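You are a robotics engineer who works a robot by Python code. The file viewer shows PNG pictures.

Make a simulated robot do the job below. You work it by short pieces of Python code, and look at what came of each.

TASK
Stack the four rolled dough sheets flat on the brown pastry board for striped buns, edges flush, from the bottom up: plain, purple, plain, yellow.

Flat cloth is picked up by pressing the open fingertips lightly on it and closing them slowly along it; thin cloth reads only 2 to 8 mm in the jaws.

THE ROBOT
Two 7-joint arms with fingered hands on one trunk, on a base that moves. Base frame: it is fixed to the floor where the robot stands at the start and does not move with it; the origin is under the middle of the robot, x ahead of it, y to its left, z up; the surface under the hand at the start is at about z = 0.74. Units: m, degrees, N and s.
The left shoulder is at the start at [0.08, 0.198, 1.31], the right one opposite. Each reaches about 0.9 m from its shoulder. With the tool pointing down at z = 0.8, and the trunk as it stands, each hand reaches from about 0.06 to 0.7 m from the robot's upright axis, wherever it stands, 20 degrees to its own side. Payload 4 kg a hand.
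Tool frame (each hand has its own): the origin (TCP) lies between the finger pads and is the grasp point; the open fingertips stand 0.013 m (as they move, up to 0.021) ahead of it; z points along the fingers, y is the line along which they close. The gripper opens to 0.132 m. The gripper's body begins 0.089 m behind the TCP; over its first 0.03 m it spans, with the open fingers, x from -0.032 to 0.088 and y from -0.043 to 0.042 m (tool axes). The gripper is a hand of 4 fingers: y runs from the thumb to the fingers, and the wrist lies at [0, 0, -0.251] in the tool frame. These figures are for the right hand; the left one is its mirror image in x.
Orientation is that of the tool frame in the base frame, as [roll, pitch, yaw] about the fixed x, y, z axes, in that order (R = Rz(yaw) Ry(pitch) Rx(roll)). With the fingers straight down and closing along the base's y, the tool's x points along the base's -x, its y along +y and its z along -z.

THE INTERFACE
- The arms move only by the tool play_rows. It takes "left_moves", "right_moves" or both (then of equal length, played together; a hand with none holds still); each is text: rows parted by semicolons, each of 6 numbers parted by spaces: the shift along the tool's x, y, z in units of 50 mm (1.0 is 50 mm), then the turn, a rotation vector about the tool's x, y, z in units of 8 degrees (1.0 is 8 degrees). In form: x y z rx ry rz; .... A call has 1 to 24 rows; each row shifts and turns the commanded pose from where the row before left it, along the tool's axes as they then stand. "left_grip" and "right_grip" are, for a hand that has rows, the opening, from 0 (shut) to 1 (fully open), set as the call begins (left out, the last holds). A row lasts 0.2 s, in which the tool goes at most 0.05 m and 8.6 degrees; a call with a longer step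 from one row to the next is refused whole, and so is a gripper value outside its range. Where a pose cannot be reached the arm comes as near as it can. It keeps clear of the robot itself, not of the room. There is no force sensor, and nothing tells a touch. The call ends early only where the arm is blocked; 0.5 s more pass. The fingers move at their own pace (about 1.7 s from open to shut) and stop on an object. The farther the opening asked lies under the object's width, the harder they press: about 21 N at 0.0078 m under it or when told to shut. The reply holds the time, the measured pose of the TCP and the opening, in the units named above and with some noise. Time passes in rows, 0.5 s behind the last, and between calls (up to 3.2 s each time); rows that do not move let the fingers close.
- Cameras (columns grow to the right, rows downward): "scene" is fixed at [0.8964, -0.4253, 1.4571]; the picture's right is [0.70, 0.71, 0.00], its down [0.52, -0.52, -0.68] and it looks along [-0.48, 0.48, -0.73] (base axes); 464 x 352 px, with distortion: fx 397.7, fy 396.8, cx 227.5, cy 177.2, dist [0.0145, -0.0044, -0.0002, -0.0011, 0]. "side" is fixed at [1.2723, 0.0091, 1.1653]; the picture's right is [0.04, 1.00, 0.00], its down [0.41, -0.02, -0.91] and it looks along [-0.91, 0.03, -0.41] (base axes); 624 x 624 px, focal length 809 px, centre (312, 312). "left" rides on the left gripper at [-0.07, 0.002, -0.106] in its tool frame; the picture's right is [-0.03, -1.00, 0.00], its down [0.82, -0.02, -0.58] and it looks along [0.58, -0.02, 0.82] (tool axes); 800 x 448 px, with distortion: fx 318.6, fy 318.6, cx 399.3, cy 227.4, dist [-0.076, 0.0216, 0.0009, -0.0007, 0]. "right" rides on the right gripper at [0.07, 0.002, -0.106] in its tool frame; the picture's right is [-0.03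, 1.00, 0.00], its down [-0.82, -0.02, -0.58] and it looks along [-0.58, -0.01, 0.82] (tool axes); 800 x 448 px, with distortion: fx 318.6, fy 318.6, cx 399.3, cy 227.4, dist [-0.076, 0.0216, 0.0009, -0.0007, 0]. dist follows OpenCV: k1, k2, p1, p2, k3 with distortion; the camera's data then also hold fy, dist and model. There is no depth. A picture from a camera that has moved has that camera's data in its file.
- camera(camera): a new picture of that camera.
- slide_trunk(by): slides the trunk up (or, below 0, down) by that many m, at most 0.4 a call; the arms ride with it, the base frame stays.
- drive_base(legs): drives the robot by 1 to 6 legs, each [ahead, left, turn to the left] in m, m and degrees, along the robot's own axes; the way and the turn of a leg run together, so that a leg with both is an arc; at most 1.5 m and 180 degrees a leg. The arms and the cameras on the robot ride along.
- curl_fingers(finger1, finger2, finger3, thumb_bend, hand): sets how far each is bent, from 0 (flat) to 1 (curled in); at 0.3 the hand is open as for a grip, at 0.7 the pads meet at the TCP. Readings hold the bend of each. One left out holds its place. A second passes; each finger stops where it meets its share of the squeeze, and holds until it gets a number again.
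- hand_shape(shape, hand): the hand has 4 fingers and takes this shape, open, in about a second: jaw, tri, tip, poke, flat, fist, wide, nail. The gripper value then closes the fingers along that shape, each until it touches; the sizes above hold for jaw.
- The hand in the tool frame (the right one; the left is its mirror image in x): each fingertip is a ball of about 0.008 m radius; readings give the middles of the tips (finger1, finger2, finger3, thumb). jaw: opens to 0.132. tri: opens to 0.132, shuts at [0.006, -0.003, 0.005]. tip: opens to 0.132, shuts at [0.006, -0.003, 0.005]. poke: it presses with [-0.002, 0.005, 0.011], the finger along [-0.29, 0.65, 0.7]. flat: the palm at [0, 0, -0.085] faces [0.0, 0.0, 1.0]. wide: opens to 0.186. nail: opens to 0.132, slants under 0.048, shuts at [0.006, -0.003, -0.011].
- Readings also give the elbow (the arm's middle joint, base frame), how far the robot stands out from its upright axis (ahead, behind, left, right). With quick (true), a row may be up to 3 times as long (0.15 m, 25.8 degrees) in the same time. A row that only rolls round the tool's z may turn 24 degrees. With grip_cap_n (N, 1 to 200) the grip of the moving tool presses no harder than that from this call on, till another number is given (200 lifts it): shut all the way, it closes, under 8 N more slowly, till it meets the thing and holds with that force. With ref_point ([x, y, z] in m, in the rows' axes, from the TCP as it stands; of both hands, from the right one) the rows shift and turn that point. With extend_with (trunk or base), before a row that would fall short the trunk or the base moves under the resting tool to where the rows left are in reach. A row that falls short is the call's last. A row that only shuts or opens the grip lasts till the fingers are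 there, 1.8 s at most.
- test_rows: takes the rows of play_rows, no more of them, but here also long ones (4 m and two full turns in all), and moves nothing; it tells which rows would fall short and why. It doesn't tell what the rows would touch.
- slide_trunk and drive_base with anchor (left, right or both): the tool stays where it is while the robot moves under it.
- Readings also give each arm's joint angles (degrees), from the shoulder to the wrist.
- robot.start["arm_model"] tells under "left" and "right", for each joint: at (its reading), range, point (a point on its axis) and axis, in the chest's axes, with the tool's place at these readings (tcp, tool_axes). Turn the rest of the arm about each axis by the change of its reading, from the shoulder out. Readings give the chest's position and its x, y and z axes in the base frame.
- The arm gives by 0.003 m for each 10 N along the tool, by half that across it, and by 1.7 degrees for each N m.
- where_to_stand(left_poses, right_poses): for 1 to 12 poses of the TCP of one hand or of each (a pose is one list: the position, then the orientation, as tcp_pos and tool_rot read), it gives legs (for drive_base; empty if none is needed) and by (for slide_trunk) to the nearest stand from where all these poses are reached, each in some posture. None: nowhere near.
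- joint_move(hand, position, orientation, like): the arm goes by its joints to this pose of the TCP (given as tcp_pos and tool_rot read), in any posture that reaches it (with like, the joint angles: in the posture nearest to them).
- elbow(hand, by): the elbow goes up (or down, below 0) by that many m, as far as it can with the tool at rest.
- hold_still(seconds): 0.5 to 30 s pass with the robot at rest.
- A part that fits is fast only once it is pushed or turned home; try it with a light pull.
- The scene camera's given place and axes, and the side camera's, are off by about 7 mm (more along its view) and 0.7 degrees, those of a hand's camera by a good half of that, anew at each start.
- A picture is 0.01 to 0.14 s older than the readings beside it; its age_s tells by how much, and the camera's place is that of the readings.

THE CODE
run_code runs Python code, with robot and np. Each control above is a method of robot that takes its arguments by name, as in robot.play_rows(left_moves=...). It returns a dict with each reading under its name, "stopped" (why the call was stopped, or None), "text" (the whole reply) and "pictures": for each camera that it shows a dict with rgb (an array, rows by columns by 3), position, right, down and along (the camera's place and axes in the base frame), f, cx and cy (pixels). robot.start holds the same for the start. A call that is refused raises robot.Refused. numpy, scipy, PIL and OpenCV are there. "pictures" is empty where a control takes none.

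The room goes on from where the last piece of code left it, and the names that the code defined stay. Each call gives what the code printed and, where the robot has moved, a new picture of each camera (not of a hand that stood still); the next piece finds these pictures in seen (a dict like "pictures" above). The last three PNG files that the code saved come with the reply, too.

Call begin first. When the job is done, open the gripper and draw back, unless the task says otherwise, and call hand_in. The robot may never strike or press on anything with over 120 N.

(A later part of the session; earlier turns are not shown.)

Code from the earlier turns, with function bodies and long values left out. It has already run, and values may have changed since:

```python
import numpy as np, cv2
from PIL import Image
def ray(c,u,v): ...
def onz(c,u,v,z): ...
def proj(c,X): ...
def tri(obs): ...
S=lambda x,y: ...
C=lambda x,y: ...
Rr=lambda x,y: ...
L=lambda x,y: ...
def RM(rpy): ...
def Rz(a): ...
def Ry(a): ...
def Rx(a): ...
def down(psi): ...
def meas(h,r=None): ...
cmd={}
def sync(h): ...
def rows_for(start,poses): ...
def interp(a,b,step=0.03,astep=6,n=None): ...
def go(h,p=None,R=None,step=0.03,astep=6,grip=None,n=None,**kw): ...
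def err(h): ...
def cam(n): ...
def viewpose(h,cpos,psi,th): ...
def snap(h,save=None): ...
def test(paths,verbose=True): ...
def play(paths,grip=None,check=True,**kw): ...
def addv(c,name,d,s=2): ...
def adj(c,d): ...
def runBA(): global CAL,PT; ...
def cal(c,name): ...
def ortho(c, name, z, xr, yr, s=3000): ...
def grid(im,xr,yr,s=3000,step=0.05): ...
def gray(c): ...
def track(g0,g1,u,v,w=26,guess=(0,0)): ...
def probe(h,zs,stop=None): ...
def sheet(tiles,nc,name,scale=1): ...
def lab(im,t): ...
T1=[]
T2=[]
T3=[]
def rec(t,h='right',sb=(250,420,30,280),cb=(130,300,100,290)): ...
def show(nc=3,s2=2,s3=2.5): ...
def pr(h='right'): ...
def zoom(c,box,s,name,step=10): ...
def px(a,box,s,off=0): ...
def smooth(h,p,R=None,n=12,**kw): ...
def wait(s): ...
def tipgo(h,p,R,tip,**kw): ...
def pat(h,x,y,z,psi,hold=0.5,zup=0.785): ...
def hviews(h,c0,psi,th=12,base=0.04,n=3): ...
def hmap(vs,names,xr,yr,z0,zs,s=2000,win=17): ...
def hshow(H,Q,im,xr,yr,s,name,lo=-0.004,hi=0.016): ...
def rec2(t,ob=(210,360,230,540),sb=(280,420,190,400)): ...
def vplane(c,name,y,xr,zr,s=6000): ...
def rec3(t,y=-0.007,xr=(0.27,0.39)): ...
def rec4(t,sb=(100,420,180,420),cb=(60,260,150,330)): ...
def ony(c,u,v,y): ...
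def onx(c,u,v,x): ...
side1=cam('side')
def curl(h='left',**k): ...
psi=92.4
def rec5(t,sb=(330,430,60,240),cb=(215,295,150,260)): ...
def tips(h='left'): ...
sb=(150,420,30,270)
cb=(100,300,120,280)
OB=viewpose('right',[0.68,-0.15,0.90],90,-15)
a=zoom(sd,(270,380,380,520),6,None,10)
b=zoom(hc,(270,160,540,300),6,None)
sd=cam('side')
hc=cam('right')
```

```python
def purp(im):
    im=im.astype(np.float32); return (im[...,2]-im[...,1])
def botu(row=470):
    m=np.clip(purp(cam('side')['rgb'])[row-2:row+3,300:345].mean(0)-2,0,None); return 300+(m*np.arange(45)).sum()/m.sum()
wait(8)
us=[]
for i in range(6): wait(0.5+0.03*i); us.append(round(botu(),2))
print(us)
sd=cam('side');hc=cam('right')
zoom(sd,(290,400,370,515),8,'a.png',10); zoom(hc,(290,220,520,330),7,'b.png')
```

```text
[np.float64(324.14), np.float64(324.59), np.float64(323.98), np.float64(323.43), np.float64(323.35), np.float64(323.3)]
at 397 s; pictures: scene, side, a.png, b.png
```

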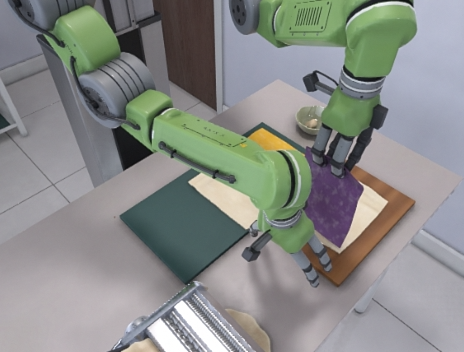

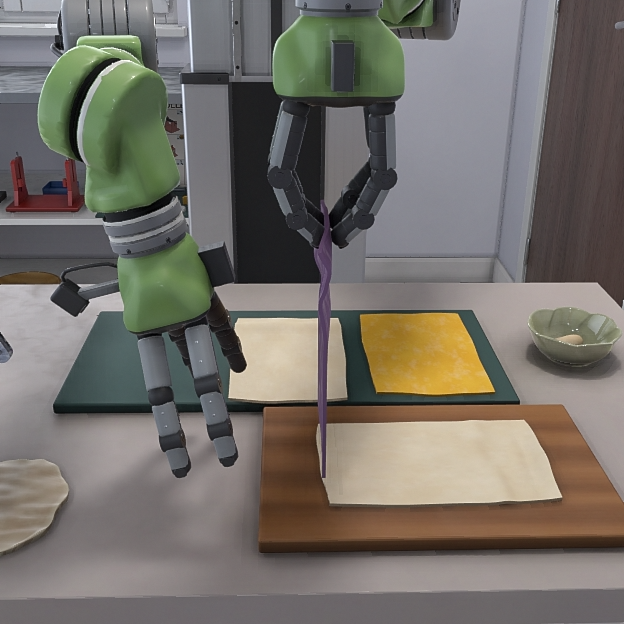

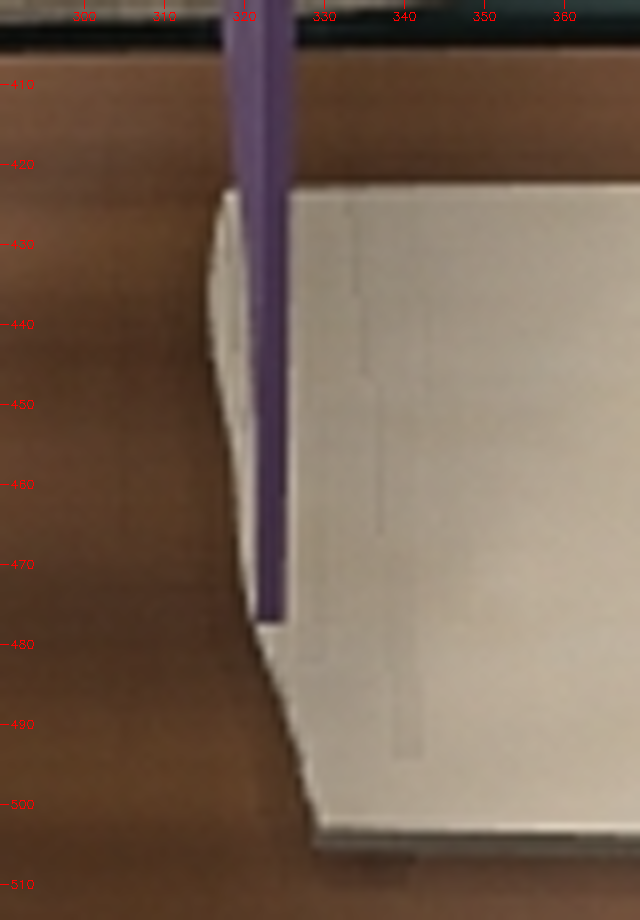

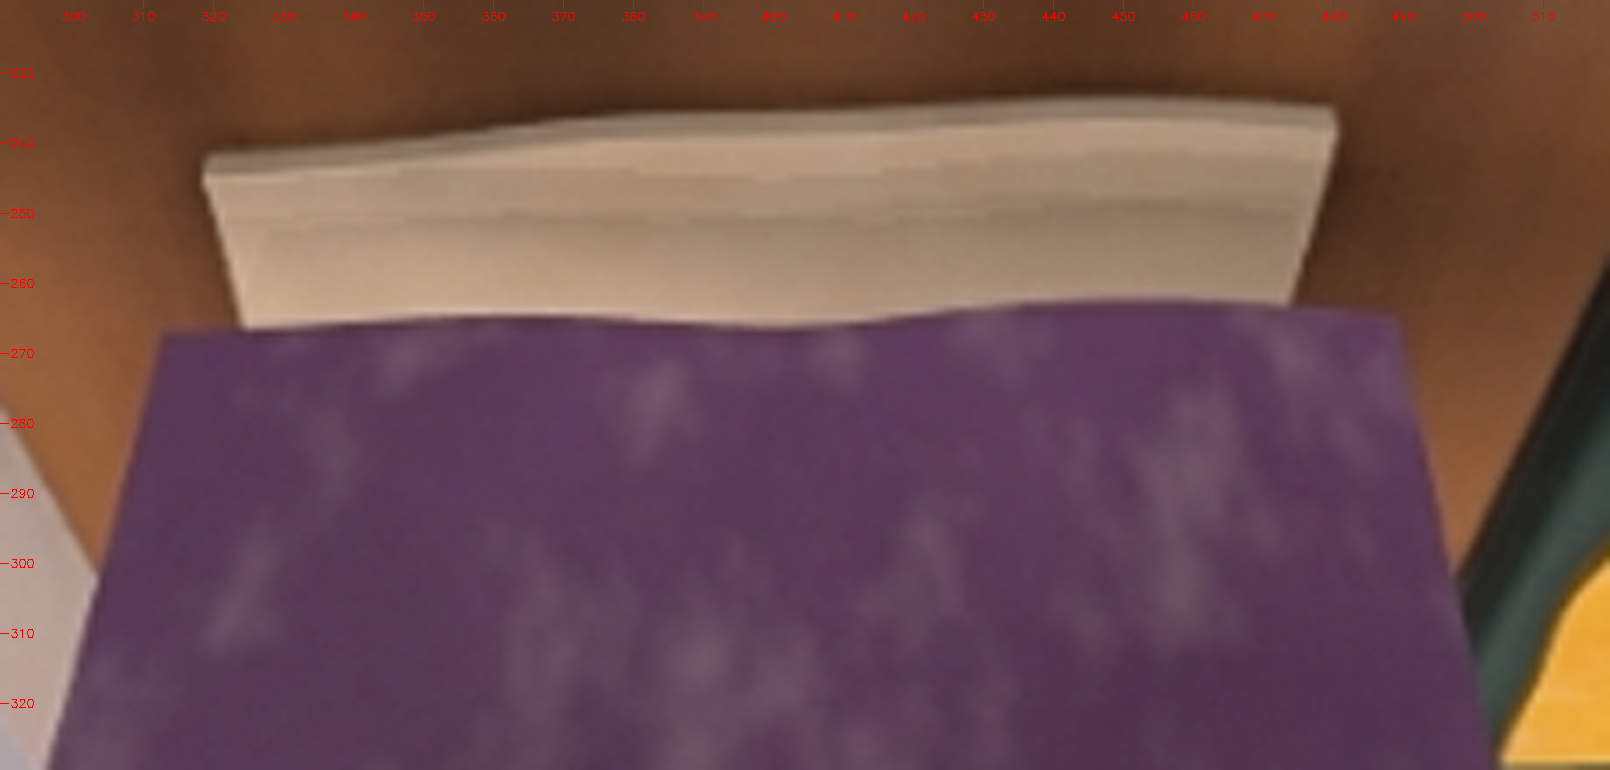

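```python
cs=cal(sd,'side'); ch=cal(hc,'right')
print('s1 far',tri([(cs,329.5,503),(ch,318.7,244.6)]),'s1 near',tri([(cs,317.5,423),(ch,480.8,238)]))
print('pu far',tri([(cs,321.5,477.5),(ch,312.5,267.2)]))
for y in [0.037,0.038,0.039]: print('pu near',ony(ch,489,264.9,y), proj(cs,ony(ch,489,264.9,y)))
print('side edges', ony(ch,296,329.5,0.038), ony(ch,503.7,329.5,0.038))
sc=cam('scene'); zoom(sc,(285,135,385,265),7,'a.png')
lc=cam('left'); zoom(lc,(340,0,440,320),3,'b.png',20)
```

```text
s1 far (array([0.74228089, 0.04366874, 0.76016259]), [0.2, 0.2]) s1 near (array([0.62053067, 0.03917825, 0.76045734]), [0.3, 0.3])
pu far (array([0.74138541, 0.03691279, 0.78460214]), [0.2, 0.2])
pu near [0.61932103 0.037      0.78578657] [[315.54880393 398.87068934]]
pu near [0.61901147 0.038      0.78515211] [[316.59446862 399.2801526 ]]
pu near [0.6187019  0.039      0.78451766] [[317.63854101 399.68899234]]
side edges [0.74460437 0.038      0.82913436] [0.61830645 0.038      0.8313175 ]
at 397 s; pictures: a.png, b.png
```

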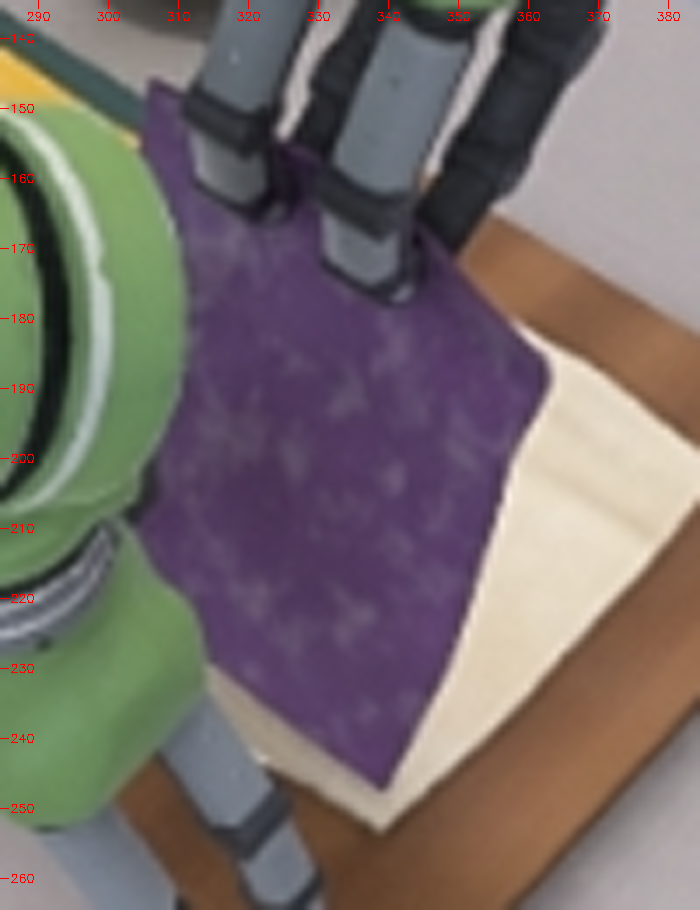

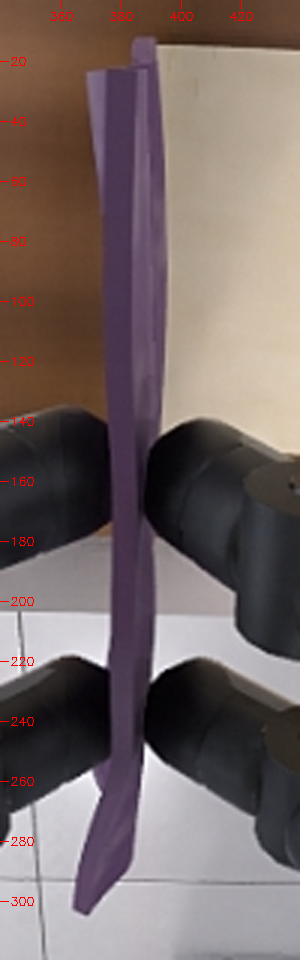

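```python
def laypath(h,top,psi,u,pts,step=0.003,R=None):
    # top: TCP at first contact; pts: (d,dz)
    ps=[]; a=cmd[h]
    for d,dz in pts:
        b=(np.array(top)+u*d+[0,0,dz],down(psi) if R is None else R); ps+=interp(a,b,step); a=b
    return play({h:ps})
psi=182.4; u=Rz(psi-180)@np.array([0,1.,0]); top=np.array([0.6825,0.0415,0.9515])
smooth('left',top+[0,0,0.006],down(psi),n=12); wait(6)
us=[]
for i in range(4): wait(0.5+0.05*i); us.append(round(botu(480),2))
print(us,err('left'))
def rec6(t):
    T1.append(lab(cam('right')['rgb'][200:330,290:520],t)); T2.append(lab(cam('side')['rgb'][390:530,290:430],t)); T3.append(lab(cam('left')['rgb'][0:200,250:450],t))
def show6(nc):
    sheet(T1,nc,'a.png',2.8 if nc==3 else 4); sheet(T2,nc,'b.png',4.5); T1.clear();T2.clear();T3.clear()
rec6('hang')
laypath('left',top,psi,u,[(0,0.001),(0.003,-0.003),(0.008,-0.006),(0.015,-0.009)],0.002); rec6('15')
laypath('left',top,psi,u,[(0.03,-0.017),(0.05,-0.034)],0.004); rec6('50')
show6(3)
```

```text
[np.float64(321.14), np.float64(321.75), np.float64(323.08), np.float64(323.25)] (array([-1.7,  2.8,  2.5]), array([ 0.19,  0.21, -0.  ]))
at 415 s; pictures: scene, left, side, a.png, b.png
```

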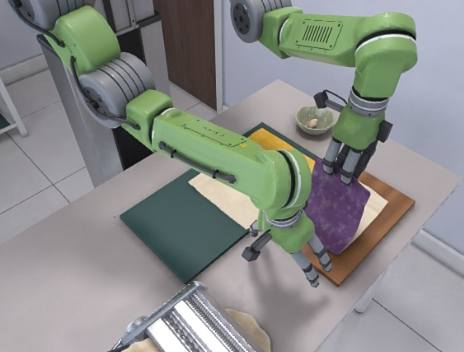

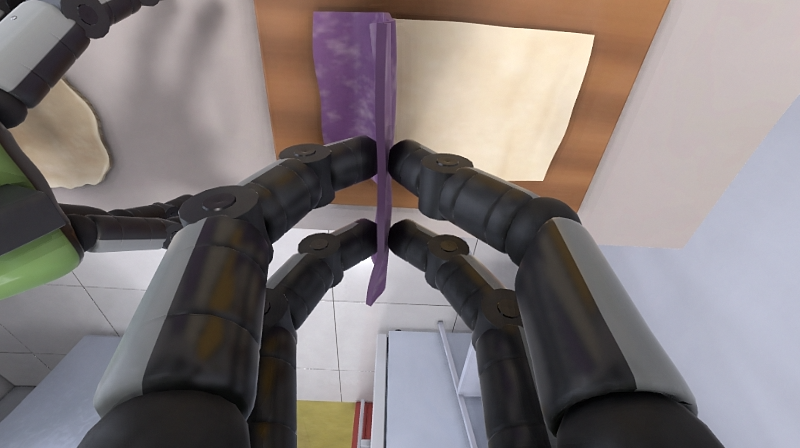

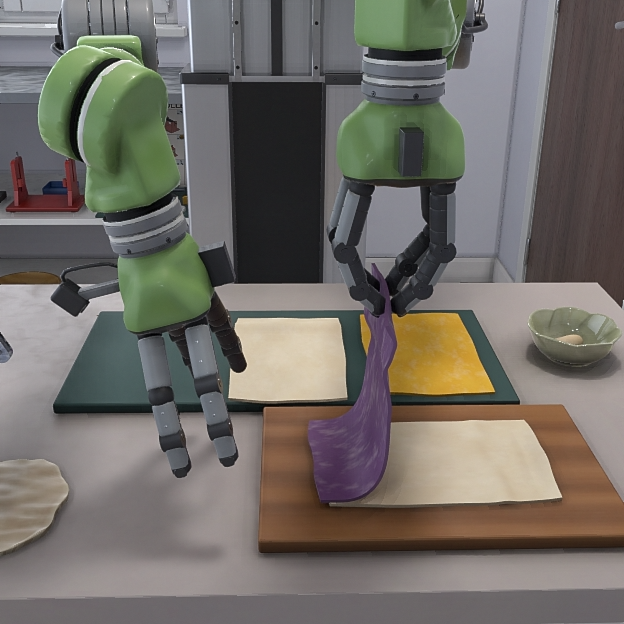

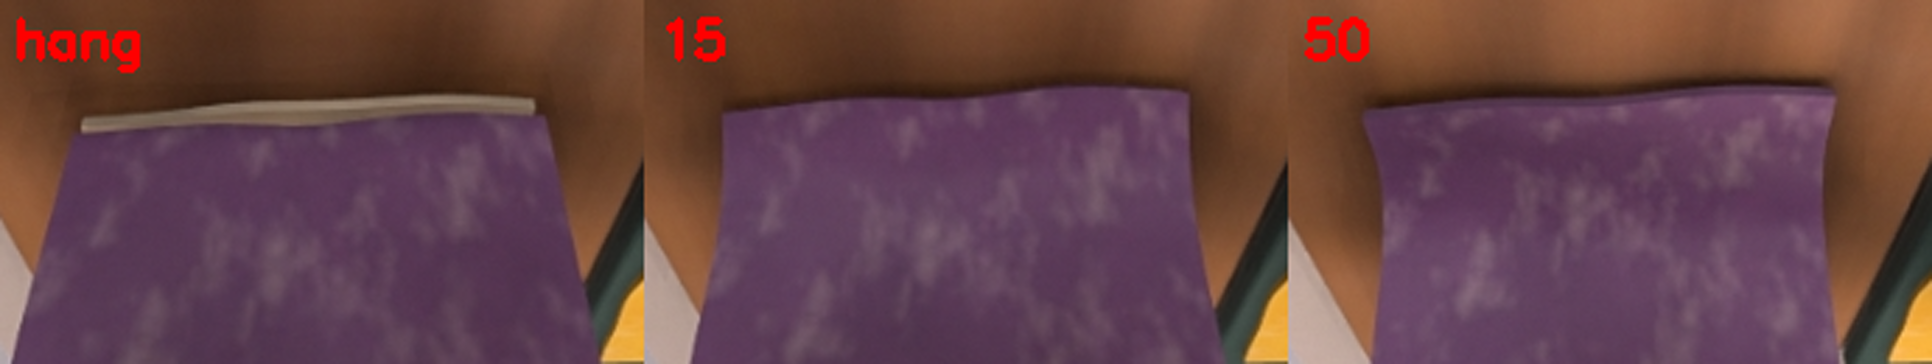

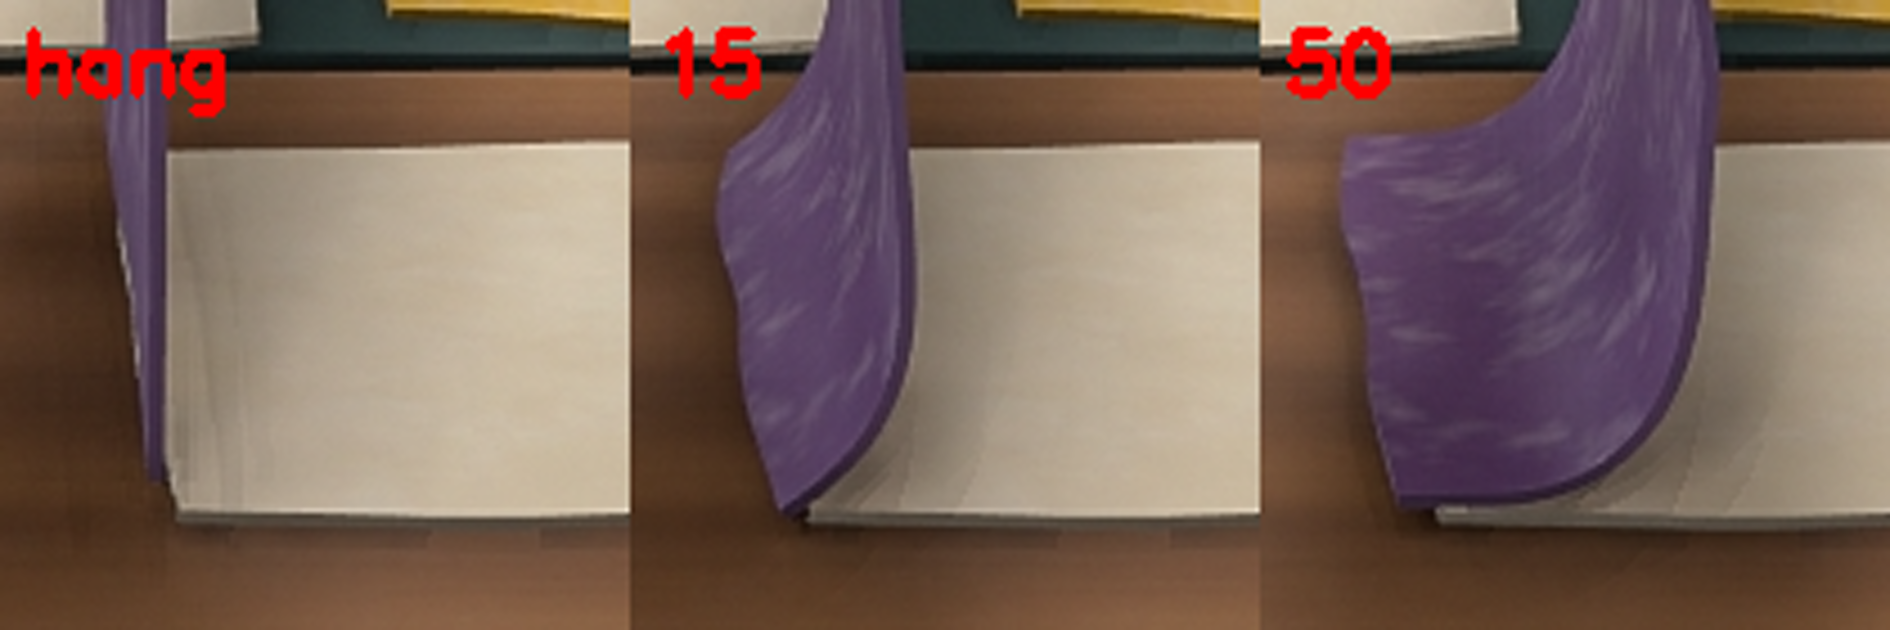

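```python
def edge_u(rgb,rows,ch,u0=295,u1=345):
    # first (leftmost) column at which the colour measure ch rises over its threshold
    out=[]
    for v in rows:
        m=ch(rgb[v-1:v+2,u0:u1].astype(np.float32)).mean(0); lo=np.median(m[:6]); hi=np.percentile(m,90); th=(lo+hi)/2
        i=np.argmax(m>th); out.append(u0+i-1+(th-m[i-1])/(m[i]-m[i-1]))
    return np.array(out)
chP=lambda a:a[...,2]-a[...,0]
chW=lambda a:a[...,2]
rows=np.array([426,436,446,456,466,476,486,496])
ref1=edge_u(side1['rgb'],rows+3,chW); print(ref1.round(1))
def gap(ch,dv=0):
    e=edge_u(cam('side')['rgb'],rows+dv,ch); return ((e-ref1)*np.linspace(0.925,0.815,8))
print(gap(chP).round(1))
d=0.05
for i in range(14):
    d+=0.003 if i<3 else 0.002
    laypath('left',top,psi,u,[(d,-0.034)],0.001); g=gap(chP); print(round(d,3),g.round(1),g.mean().round(1))
    if g.mean()>-1.3: break
rec6('now'); show6(1)
```

```text
[316.4 315.8 317.5 319.1 319.6 321.8 325.7 328.3]
[-8.1 -7.9 -7.8 -6.6 -6.  -7.4 -9.1 -8.7]
0.053 [-8.1 -7.9 -7.8 -6.6 -6.  -7.5 -9.1 -8.7] -7.7
0.056 [-8.  -7.9 -7.8 -6.6 -6.  -7.4 -9.1 -8.6] -7.7
0.059 [-8.1 -7.8 -7.8 -6.5 -6.  -7.3 -9.2 -8.5] -7.7
0.061 [-7.9 -7.9 -7.7 -6.6 -6.  -7.4 -8.9 -8.5] -7.6
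0.063 [-7.9 -7.8 -7.7 -6.6 -6.  -7.3 -9.  -8.4] -7.6
0.065 [-7.9 -7.8 -7.7 -6.5 -6.1 -7.3 -8.9 -8.4] -7.6
0.067 [-7.9 -7.8 -7.6 -6.6 -6.  -7.3 -8.8 -8.3] -7.6
0.069 [-7.7 -7.7 -7.5 -6.5 -6.  -7.3 -8.8 -8.2] -7.5
0.071 [-7.7 -7.7 -7.5 -6.5 -5.9 -7.2 -8.6 -8.1] -7.4
0.073 [-6.9 -6.6 -6.4 -5.1 -4.3 -5.5 -6.9 -6.5] -6.0
0.075 [ 1.1  1.3  1.8  2.7  3.4  2.4  0.3 -0.2] 1.6
at 425 s; pictures: scene, left, side, a.png, b.png
```

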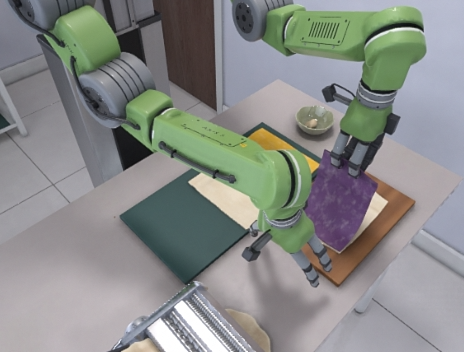

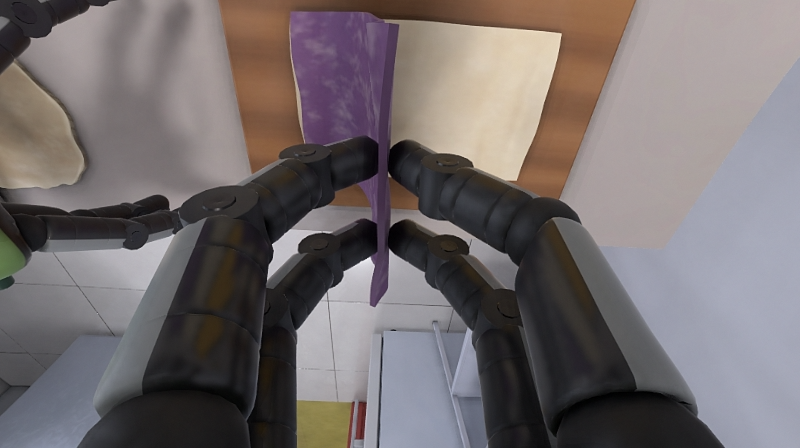

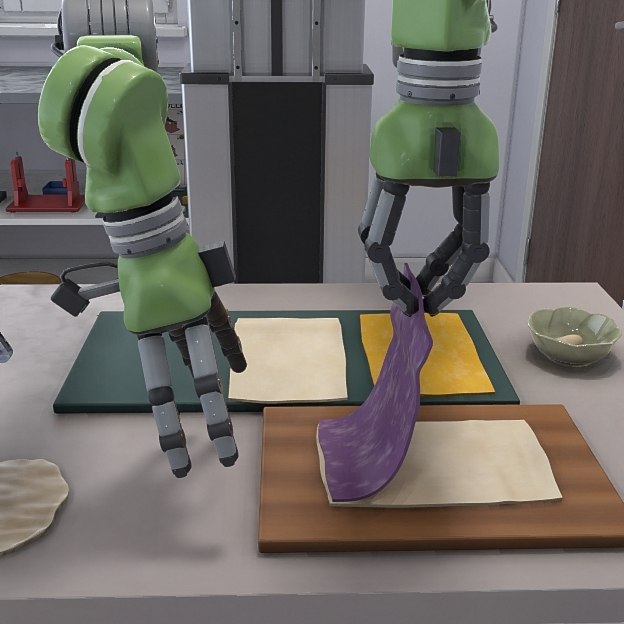

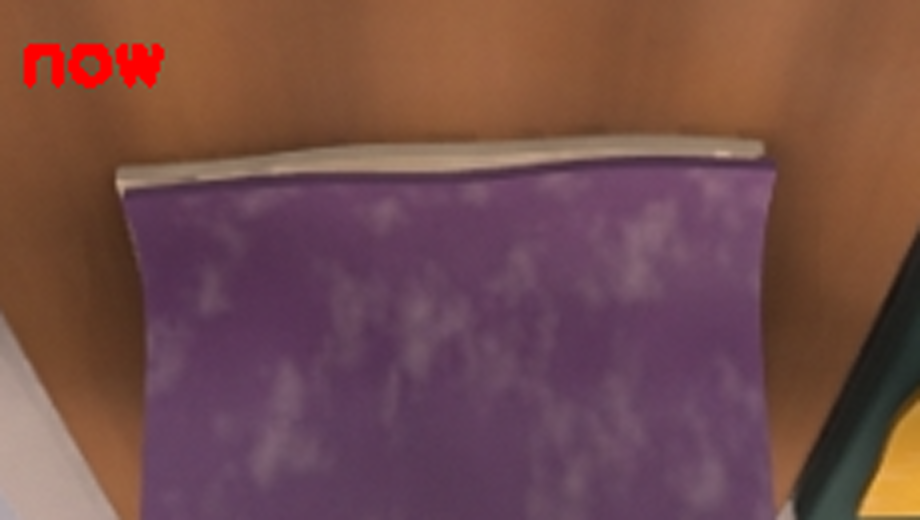

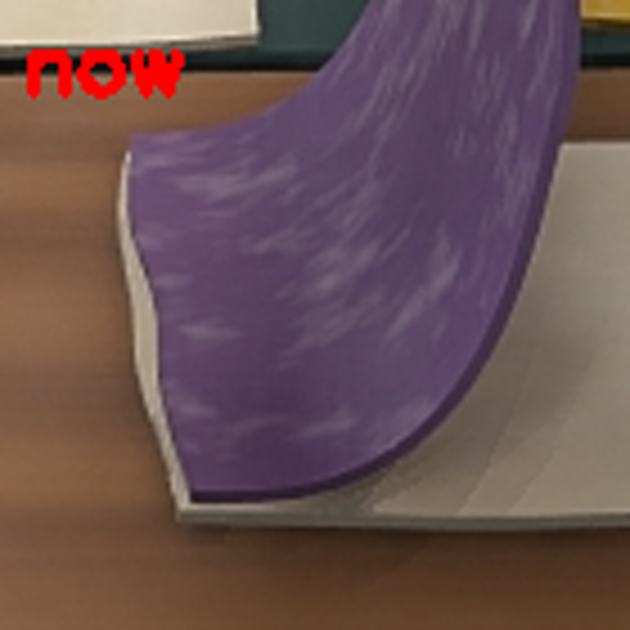

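```python
laypath('left',top,psi,u,[(0.076,-0.053),(0.105,-0.083),(0.143,-0.121)],0.005); pr('left'); print(gap(chP).round(1))
lc=cam('left'); sd=cam('side')
xr,yr=(0.59,0.77),(0.01,0.27)
sheet([grid(ortho(lc,'left',0.7615,xr,yr,3600),xr,yr,3600),grid(ortho(sd,'side',0.7625,xr,yr,3600),xr,yr,3600)],2,'a.png')
zoom(lc,(130,0,600,120),4,'b.png',20)
zoom(sd,(300,400,580,520),6,'c.png',20)
```

```text
[0.6765 0.1844 0.8305] 0.0 [-0.3  2.6  0.5] [[0.0143, 0.0142, -0.0028, -0.0023], [0.0064, 0.0063, 0.0057, 0.0062]]
[1.  1.3 1.8 2.8 3.5 2.5 0.3 0. ]
at 430 s; pictures: scene, left, side, a.png, b.png, c.png
```

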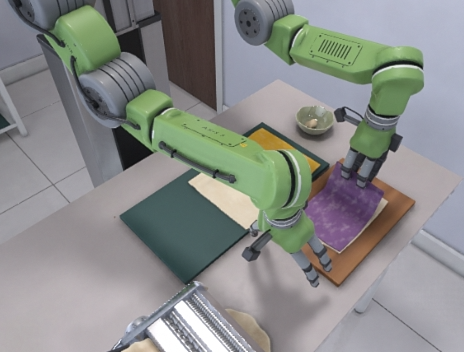

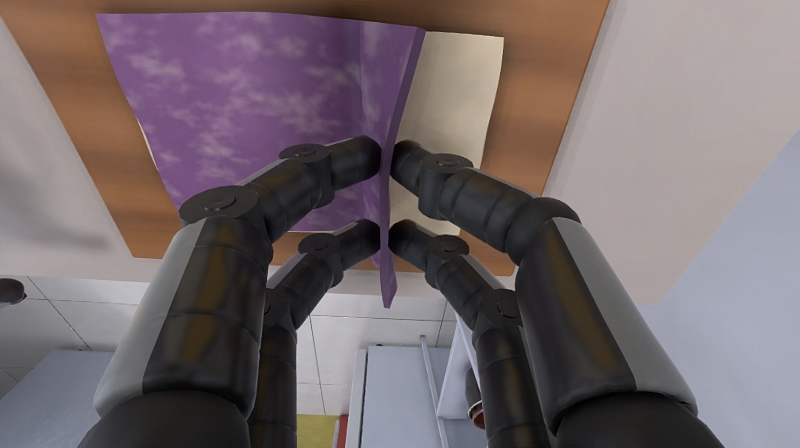

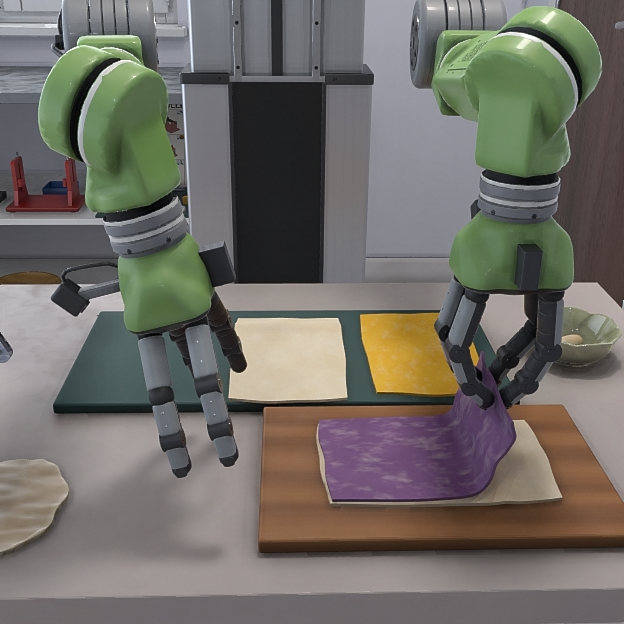

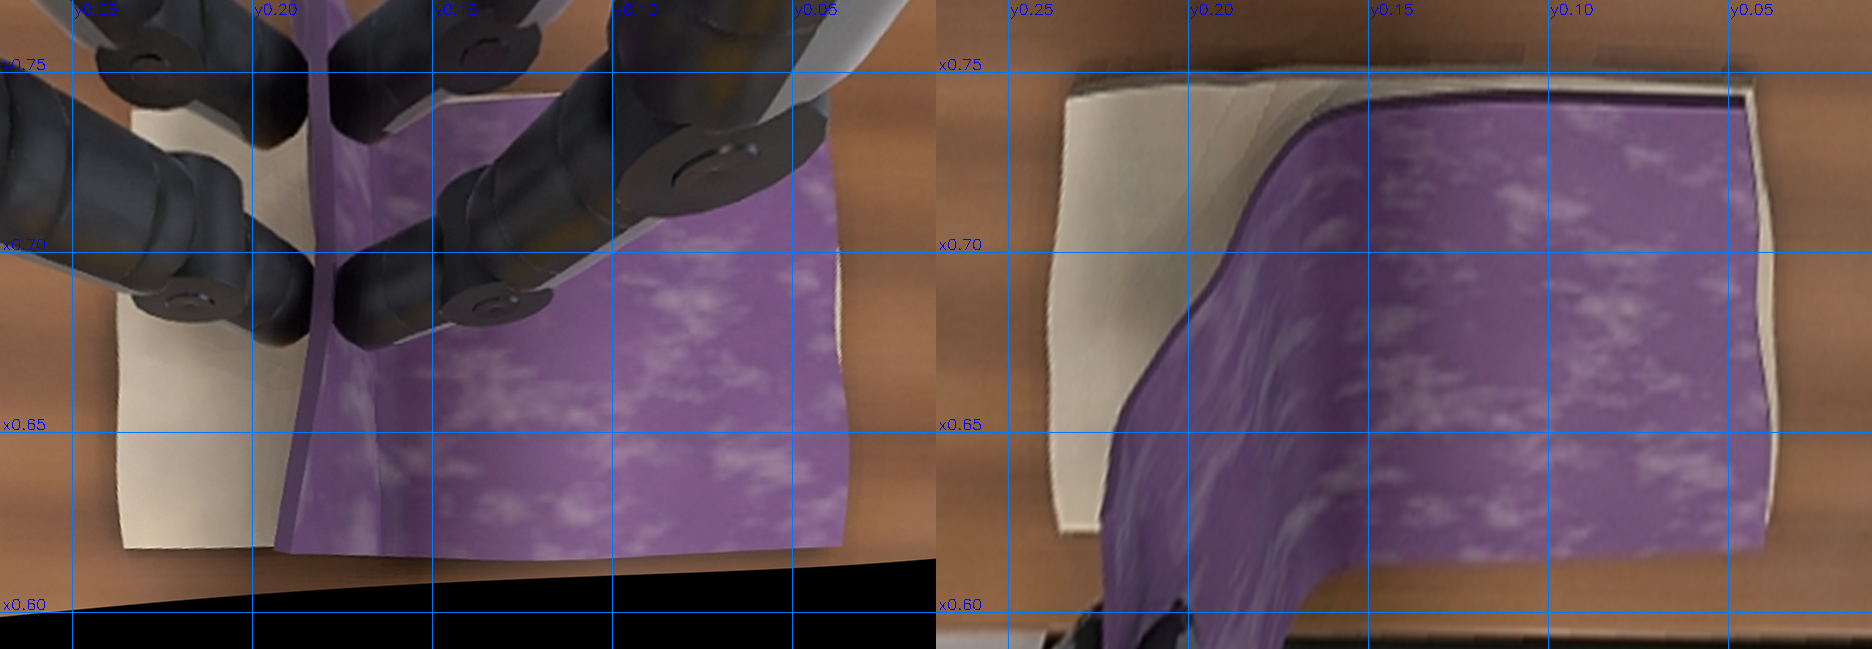

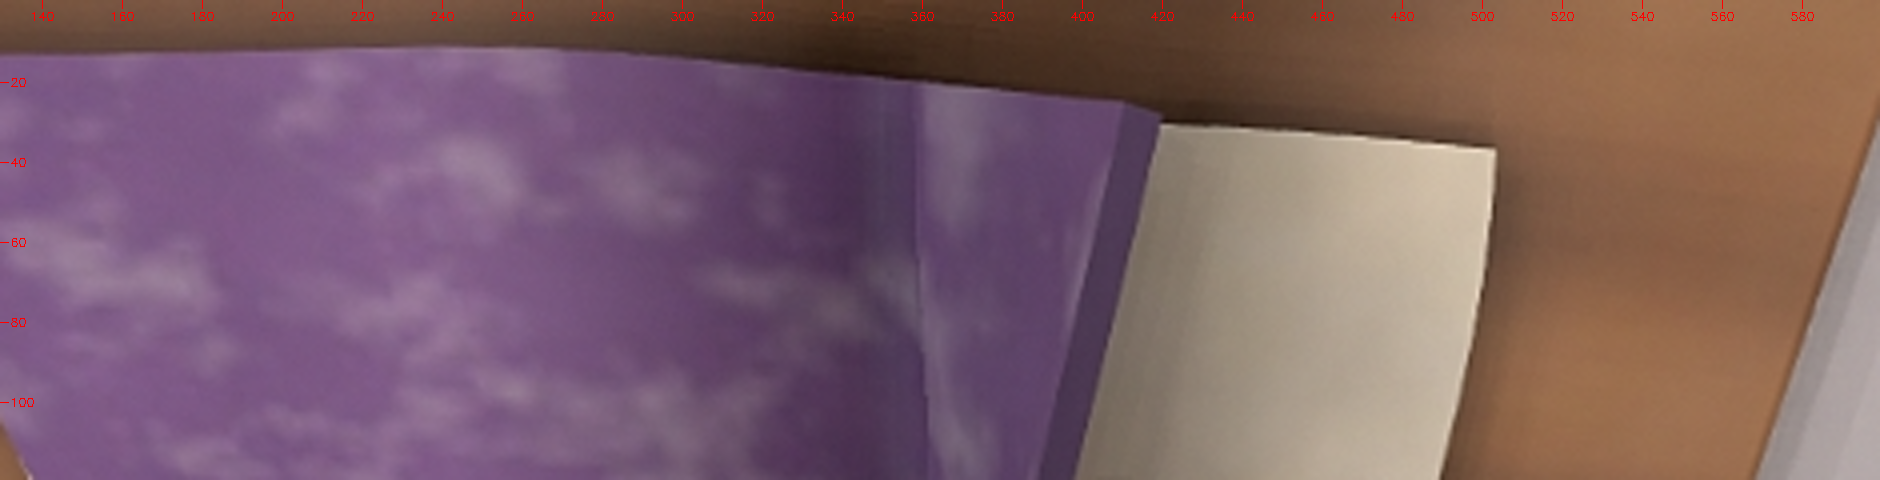

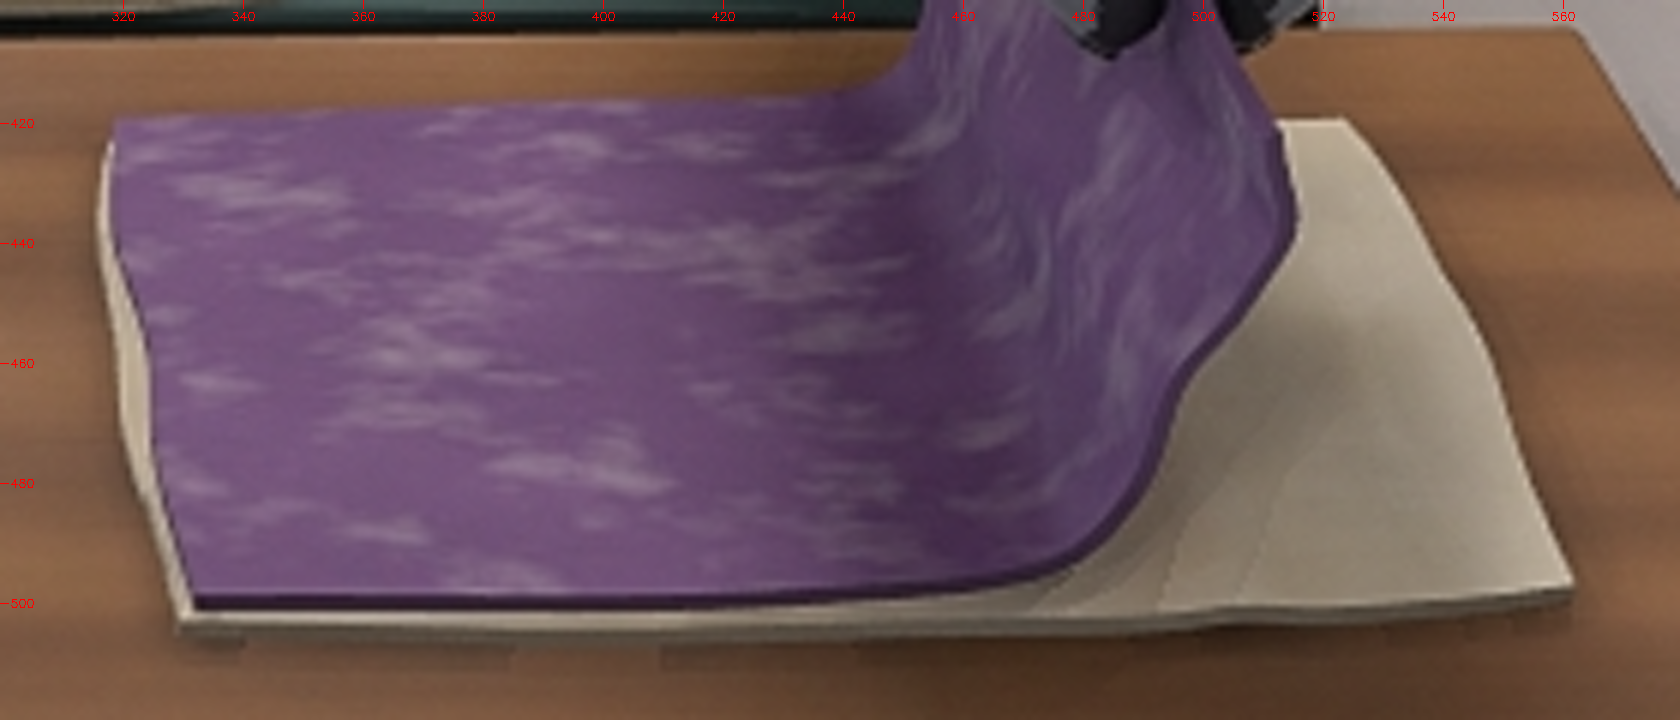

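```python
laypath('left',top,psi,u,[(0.105,-0.083),(0.076,-0.053),(0.045,-0.021)],0.006); rec6('back'); print(gap(chP).round(1))
def edge_v(rgb,cols,ch,v0,v1,up=False):
    out=[]
    for c_ in cols:
        m=ch(rgb[v0:v1,c_-1:c_+2].astype(np.float32)).mean(1)
        if up: m=m[::-1]
        lo=np.median(m[:3]); hi=np.percentile(m,85); th=(lo+hi)/2
        i=np.argmax(m>th); t=i-1+(th-m[i-1])/(m[i]-m[i-1]); out.append(v1-1-t if up else v0+t)
    return np.array(out)
psi2=181.3; u2=Rz(psi2-180)@np.array([0,1.,0])
for dx in [0.003,0.006]:
    laypath('left',top+[dx,0,0],psi2,u2,[(0.045,-0.021)],0.0007); rec6(dx); print(gap(chP).round(1))
show6(3)
```

```text
[ 0.9  1.2  1.8  2.7  3.5  2.6  0.3 -0. ]
[ 1.1  1.4  1.8  2.7  3.5  2.4 -0.3 -0.1]
[ 2.7  2.6  2.5  2.8  3.1  1.5 -1.4 -1.4]
at 440 s; pictures: scene, left, side, a.png, b.png
```

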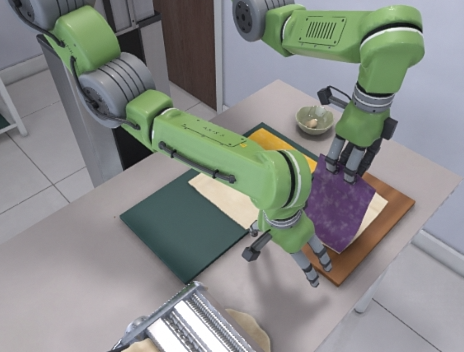

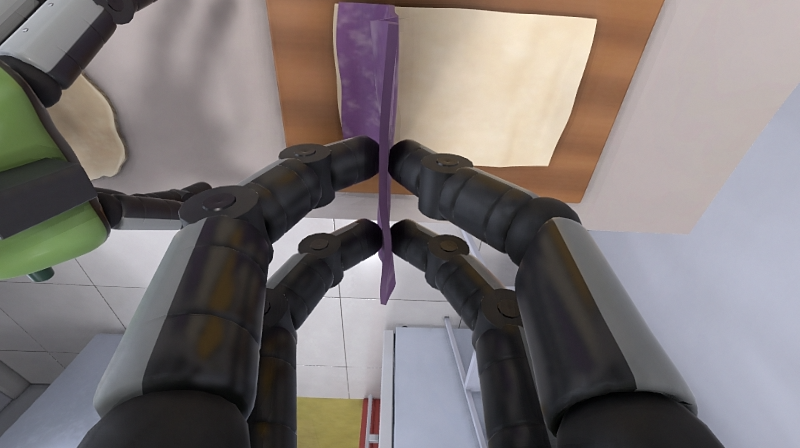

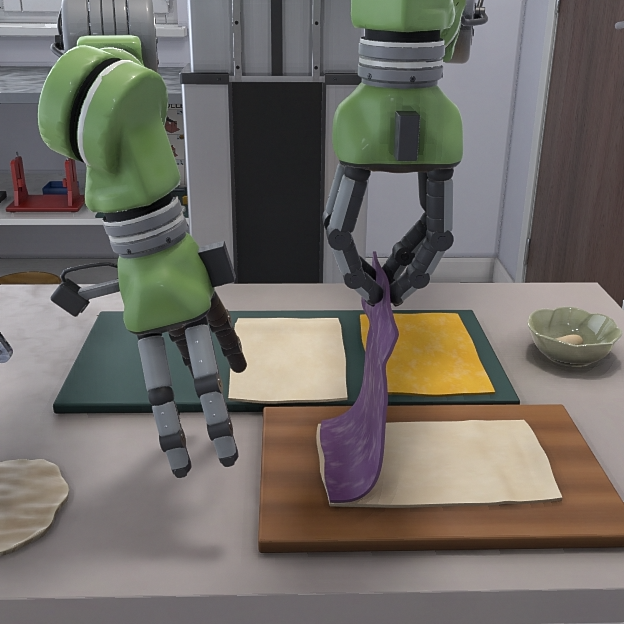

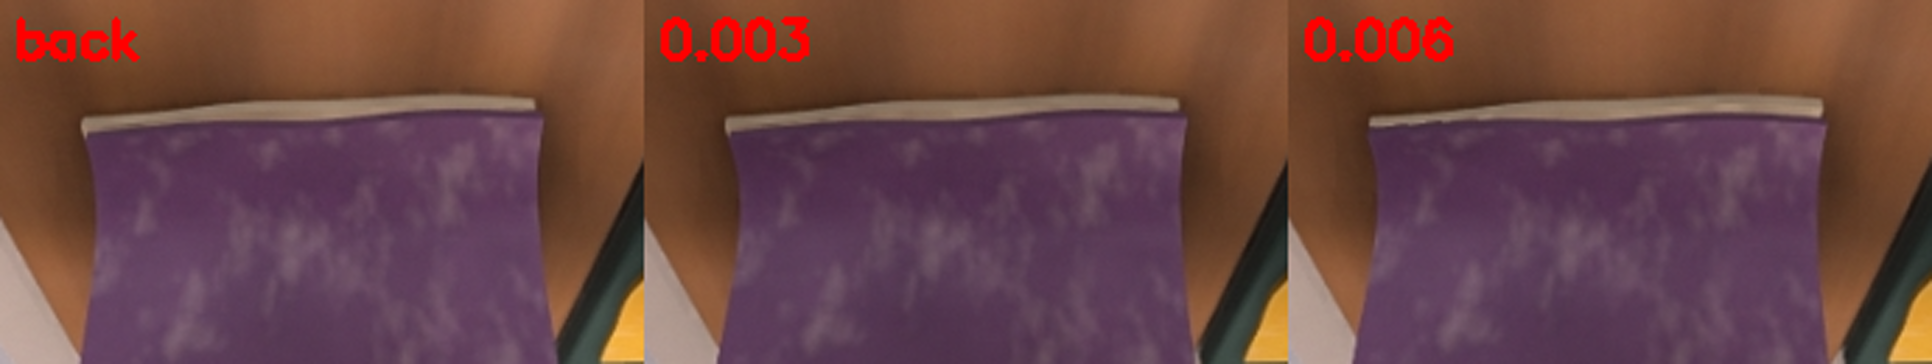

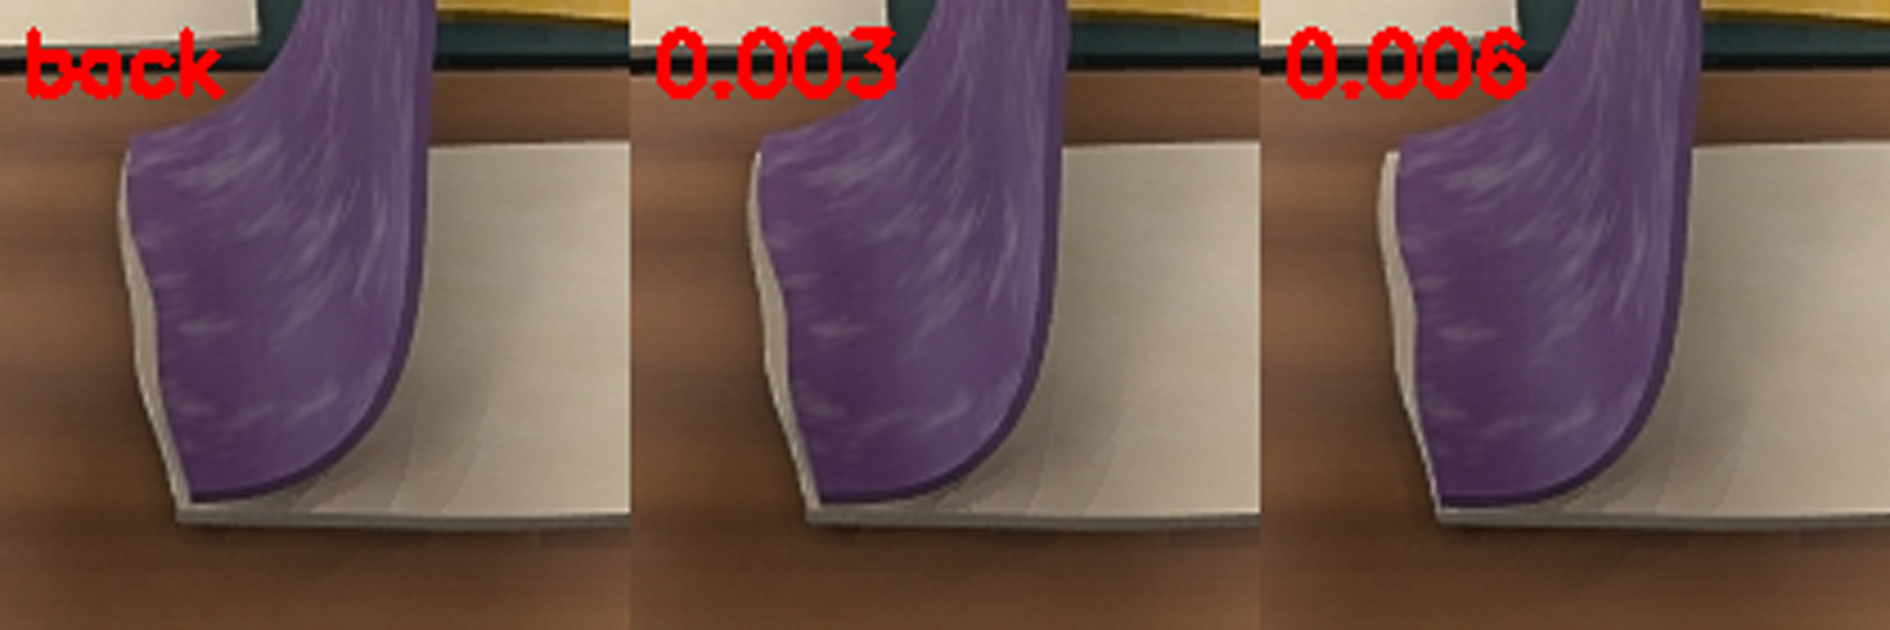

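```python
top2=top+[0.0018,0,0]
laypath('left',top2,psi2,u2,[(0.045,-0.021)],0.001)
laypath('left',top2,psi2,u2,[(0.076,-0.053),(0.105,-0.083),(0.143,-0.121)],0.005); pr('left'); print(gap(chP).round(1))
tipP=np.array([0,0.0055,0.005]); q=top2+down(psi2)@tipP
tipgo('left',q+u2*0.168+[0,0,-0.149],down(psi2)@Rx(-10),tipP,step=0.005,astep=3); pr('left'); print(gap(chP).round(1))
lc=cam('left'); sd=cam('side')
sheet([grid(ortho(lc,'left',0.7625,xr,yr,3600),xr,yr,3600),grid(ortho(sd,'side',0.7635,xr,yr,3600),xr,yr,3600)],2,'a.png')
zoom(sd,(300,400,580,520),6,'c.png',20)
```

```text
[0.6811 0.1845 0.8305] 0.0 [-0.7  4.3  2.5] [[0.0143, 0.0142, -0.0028, -0.0033], [0.0064, 0.0063, 0.0057, 0.0058]]
[ 2.6  2.4  2.5  2.9  3.1  1.6 -1.1 -1. ]
[0.6805 0.2102 0.8015] 0.0 [-1.3  3.1  1.2] [[0.0143, 0.0142, -0.0028, -0.0021], [0.0064, 0.0063, 0.0057, 0.005]]
[ 2.4  2.2  2.4  2.9  3.1  1.6 -0.9 -1.1]
at 451 s; pictures: scene, left, side, a.png, c.png
```

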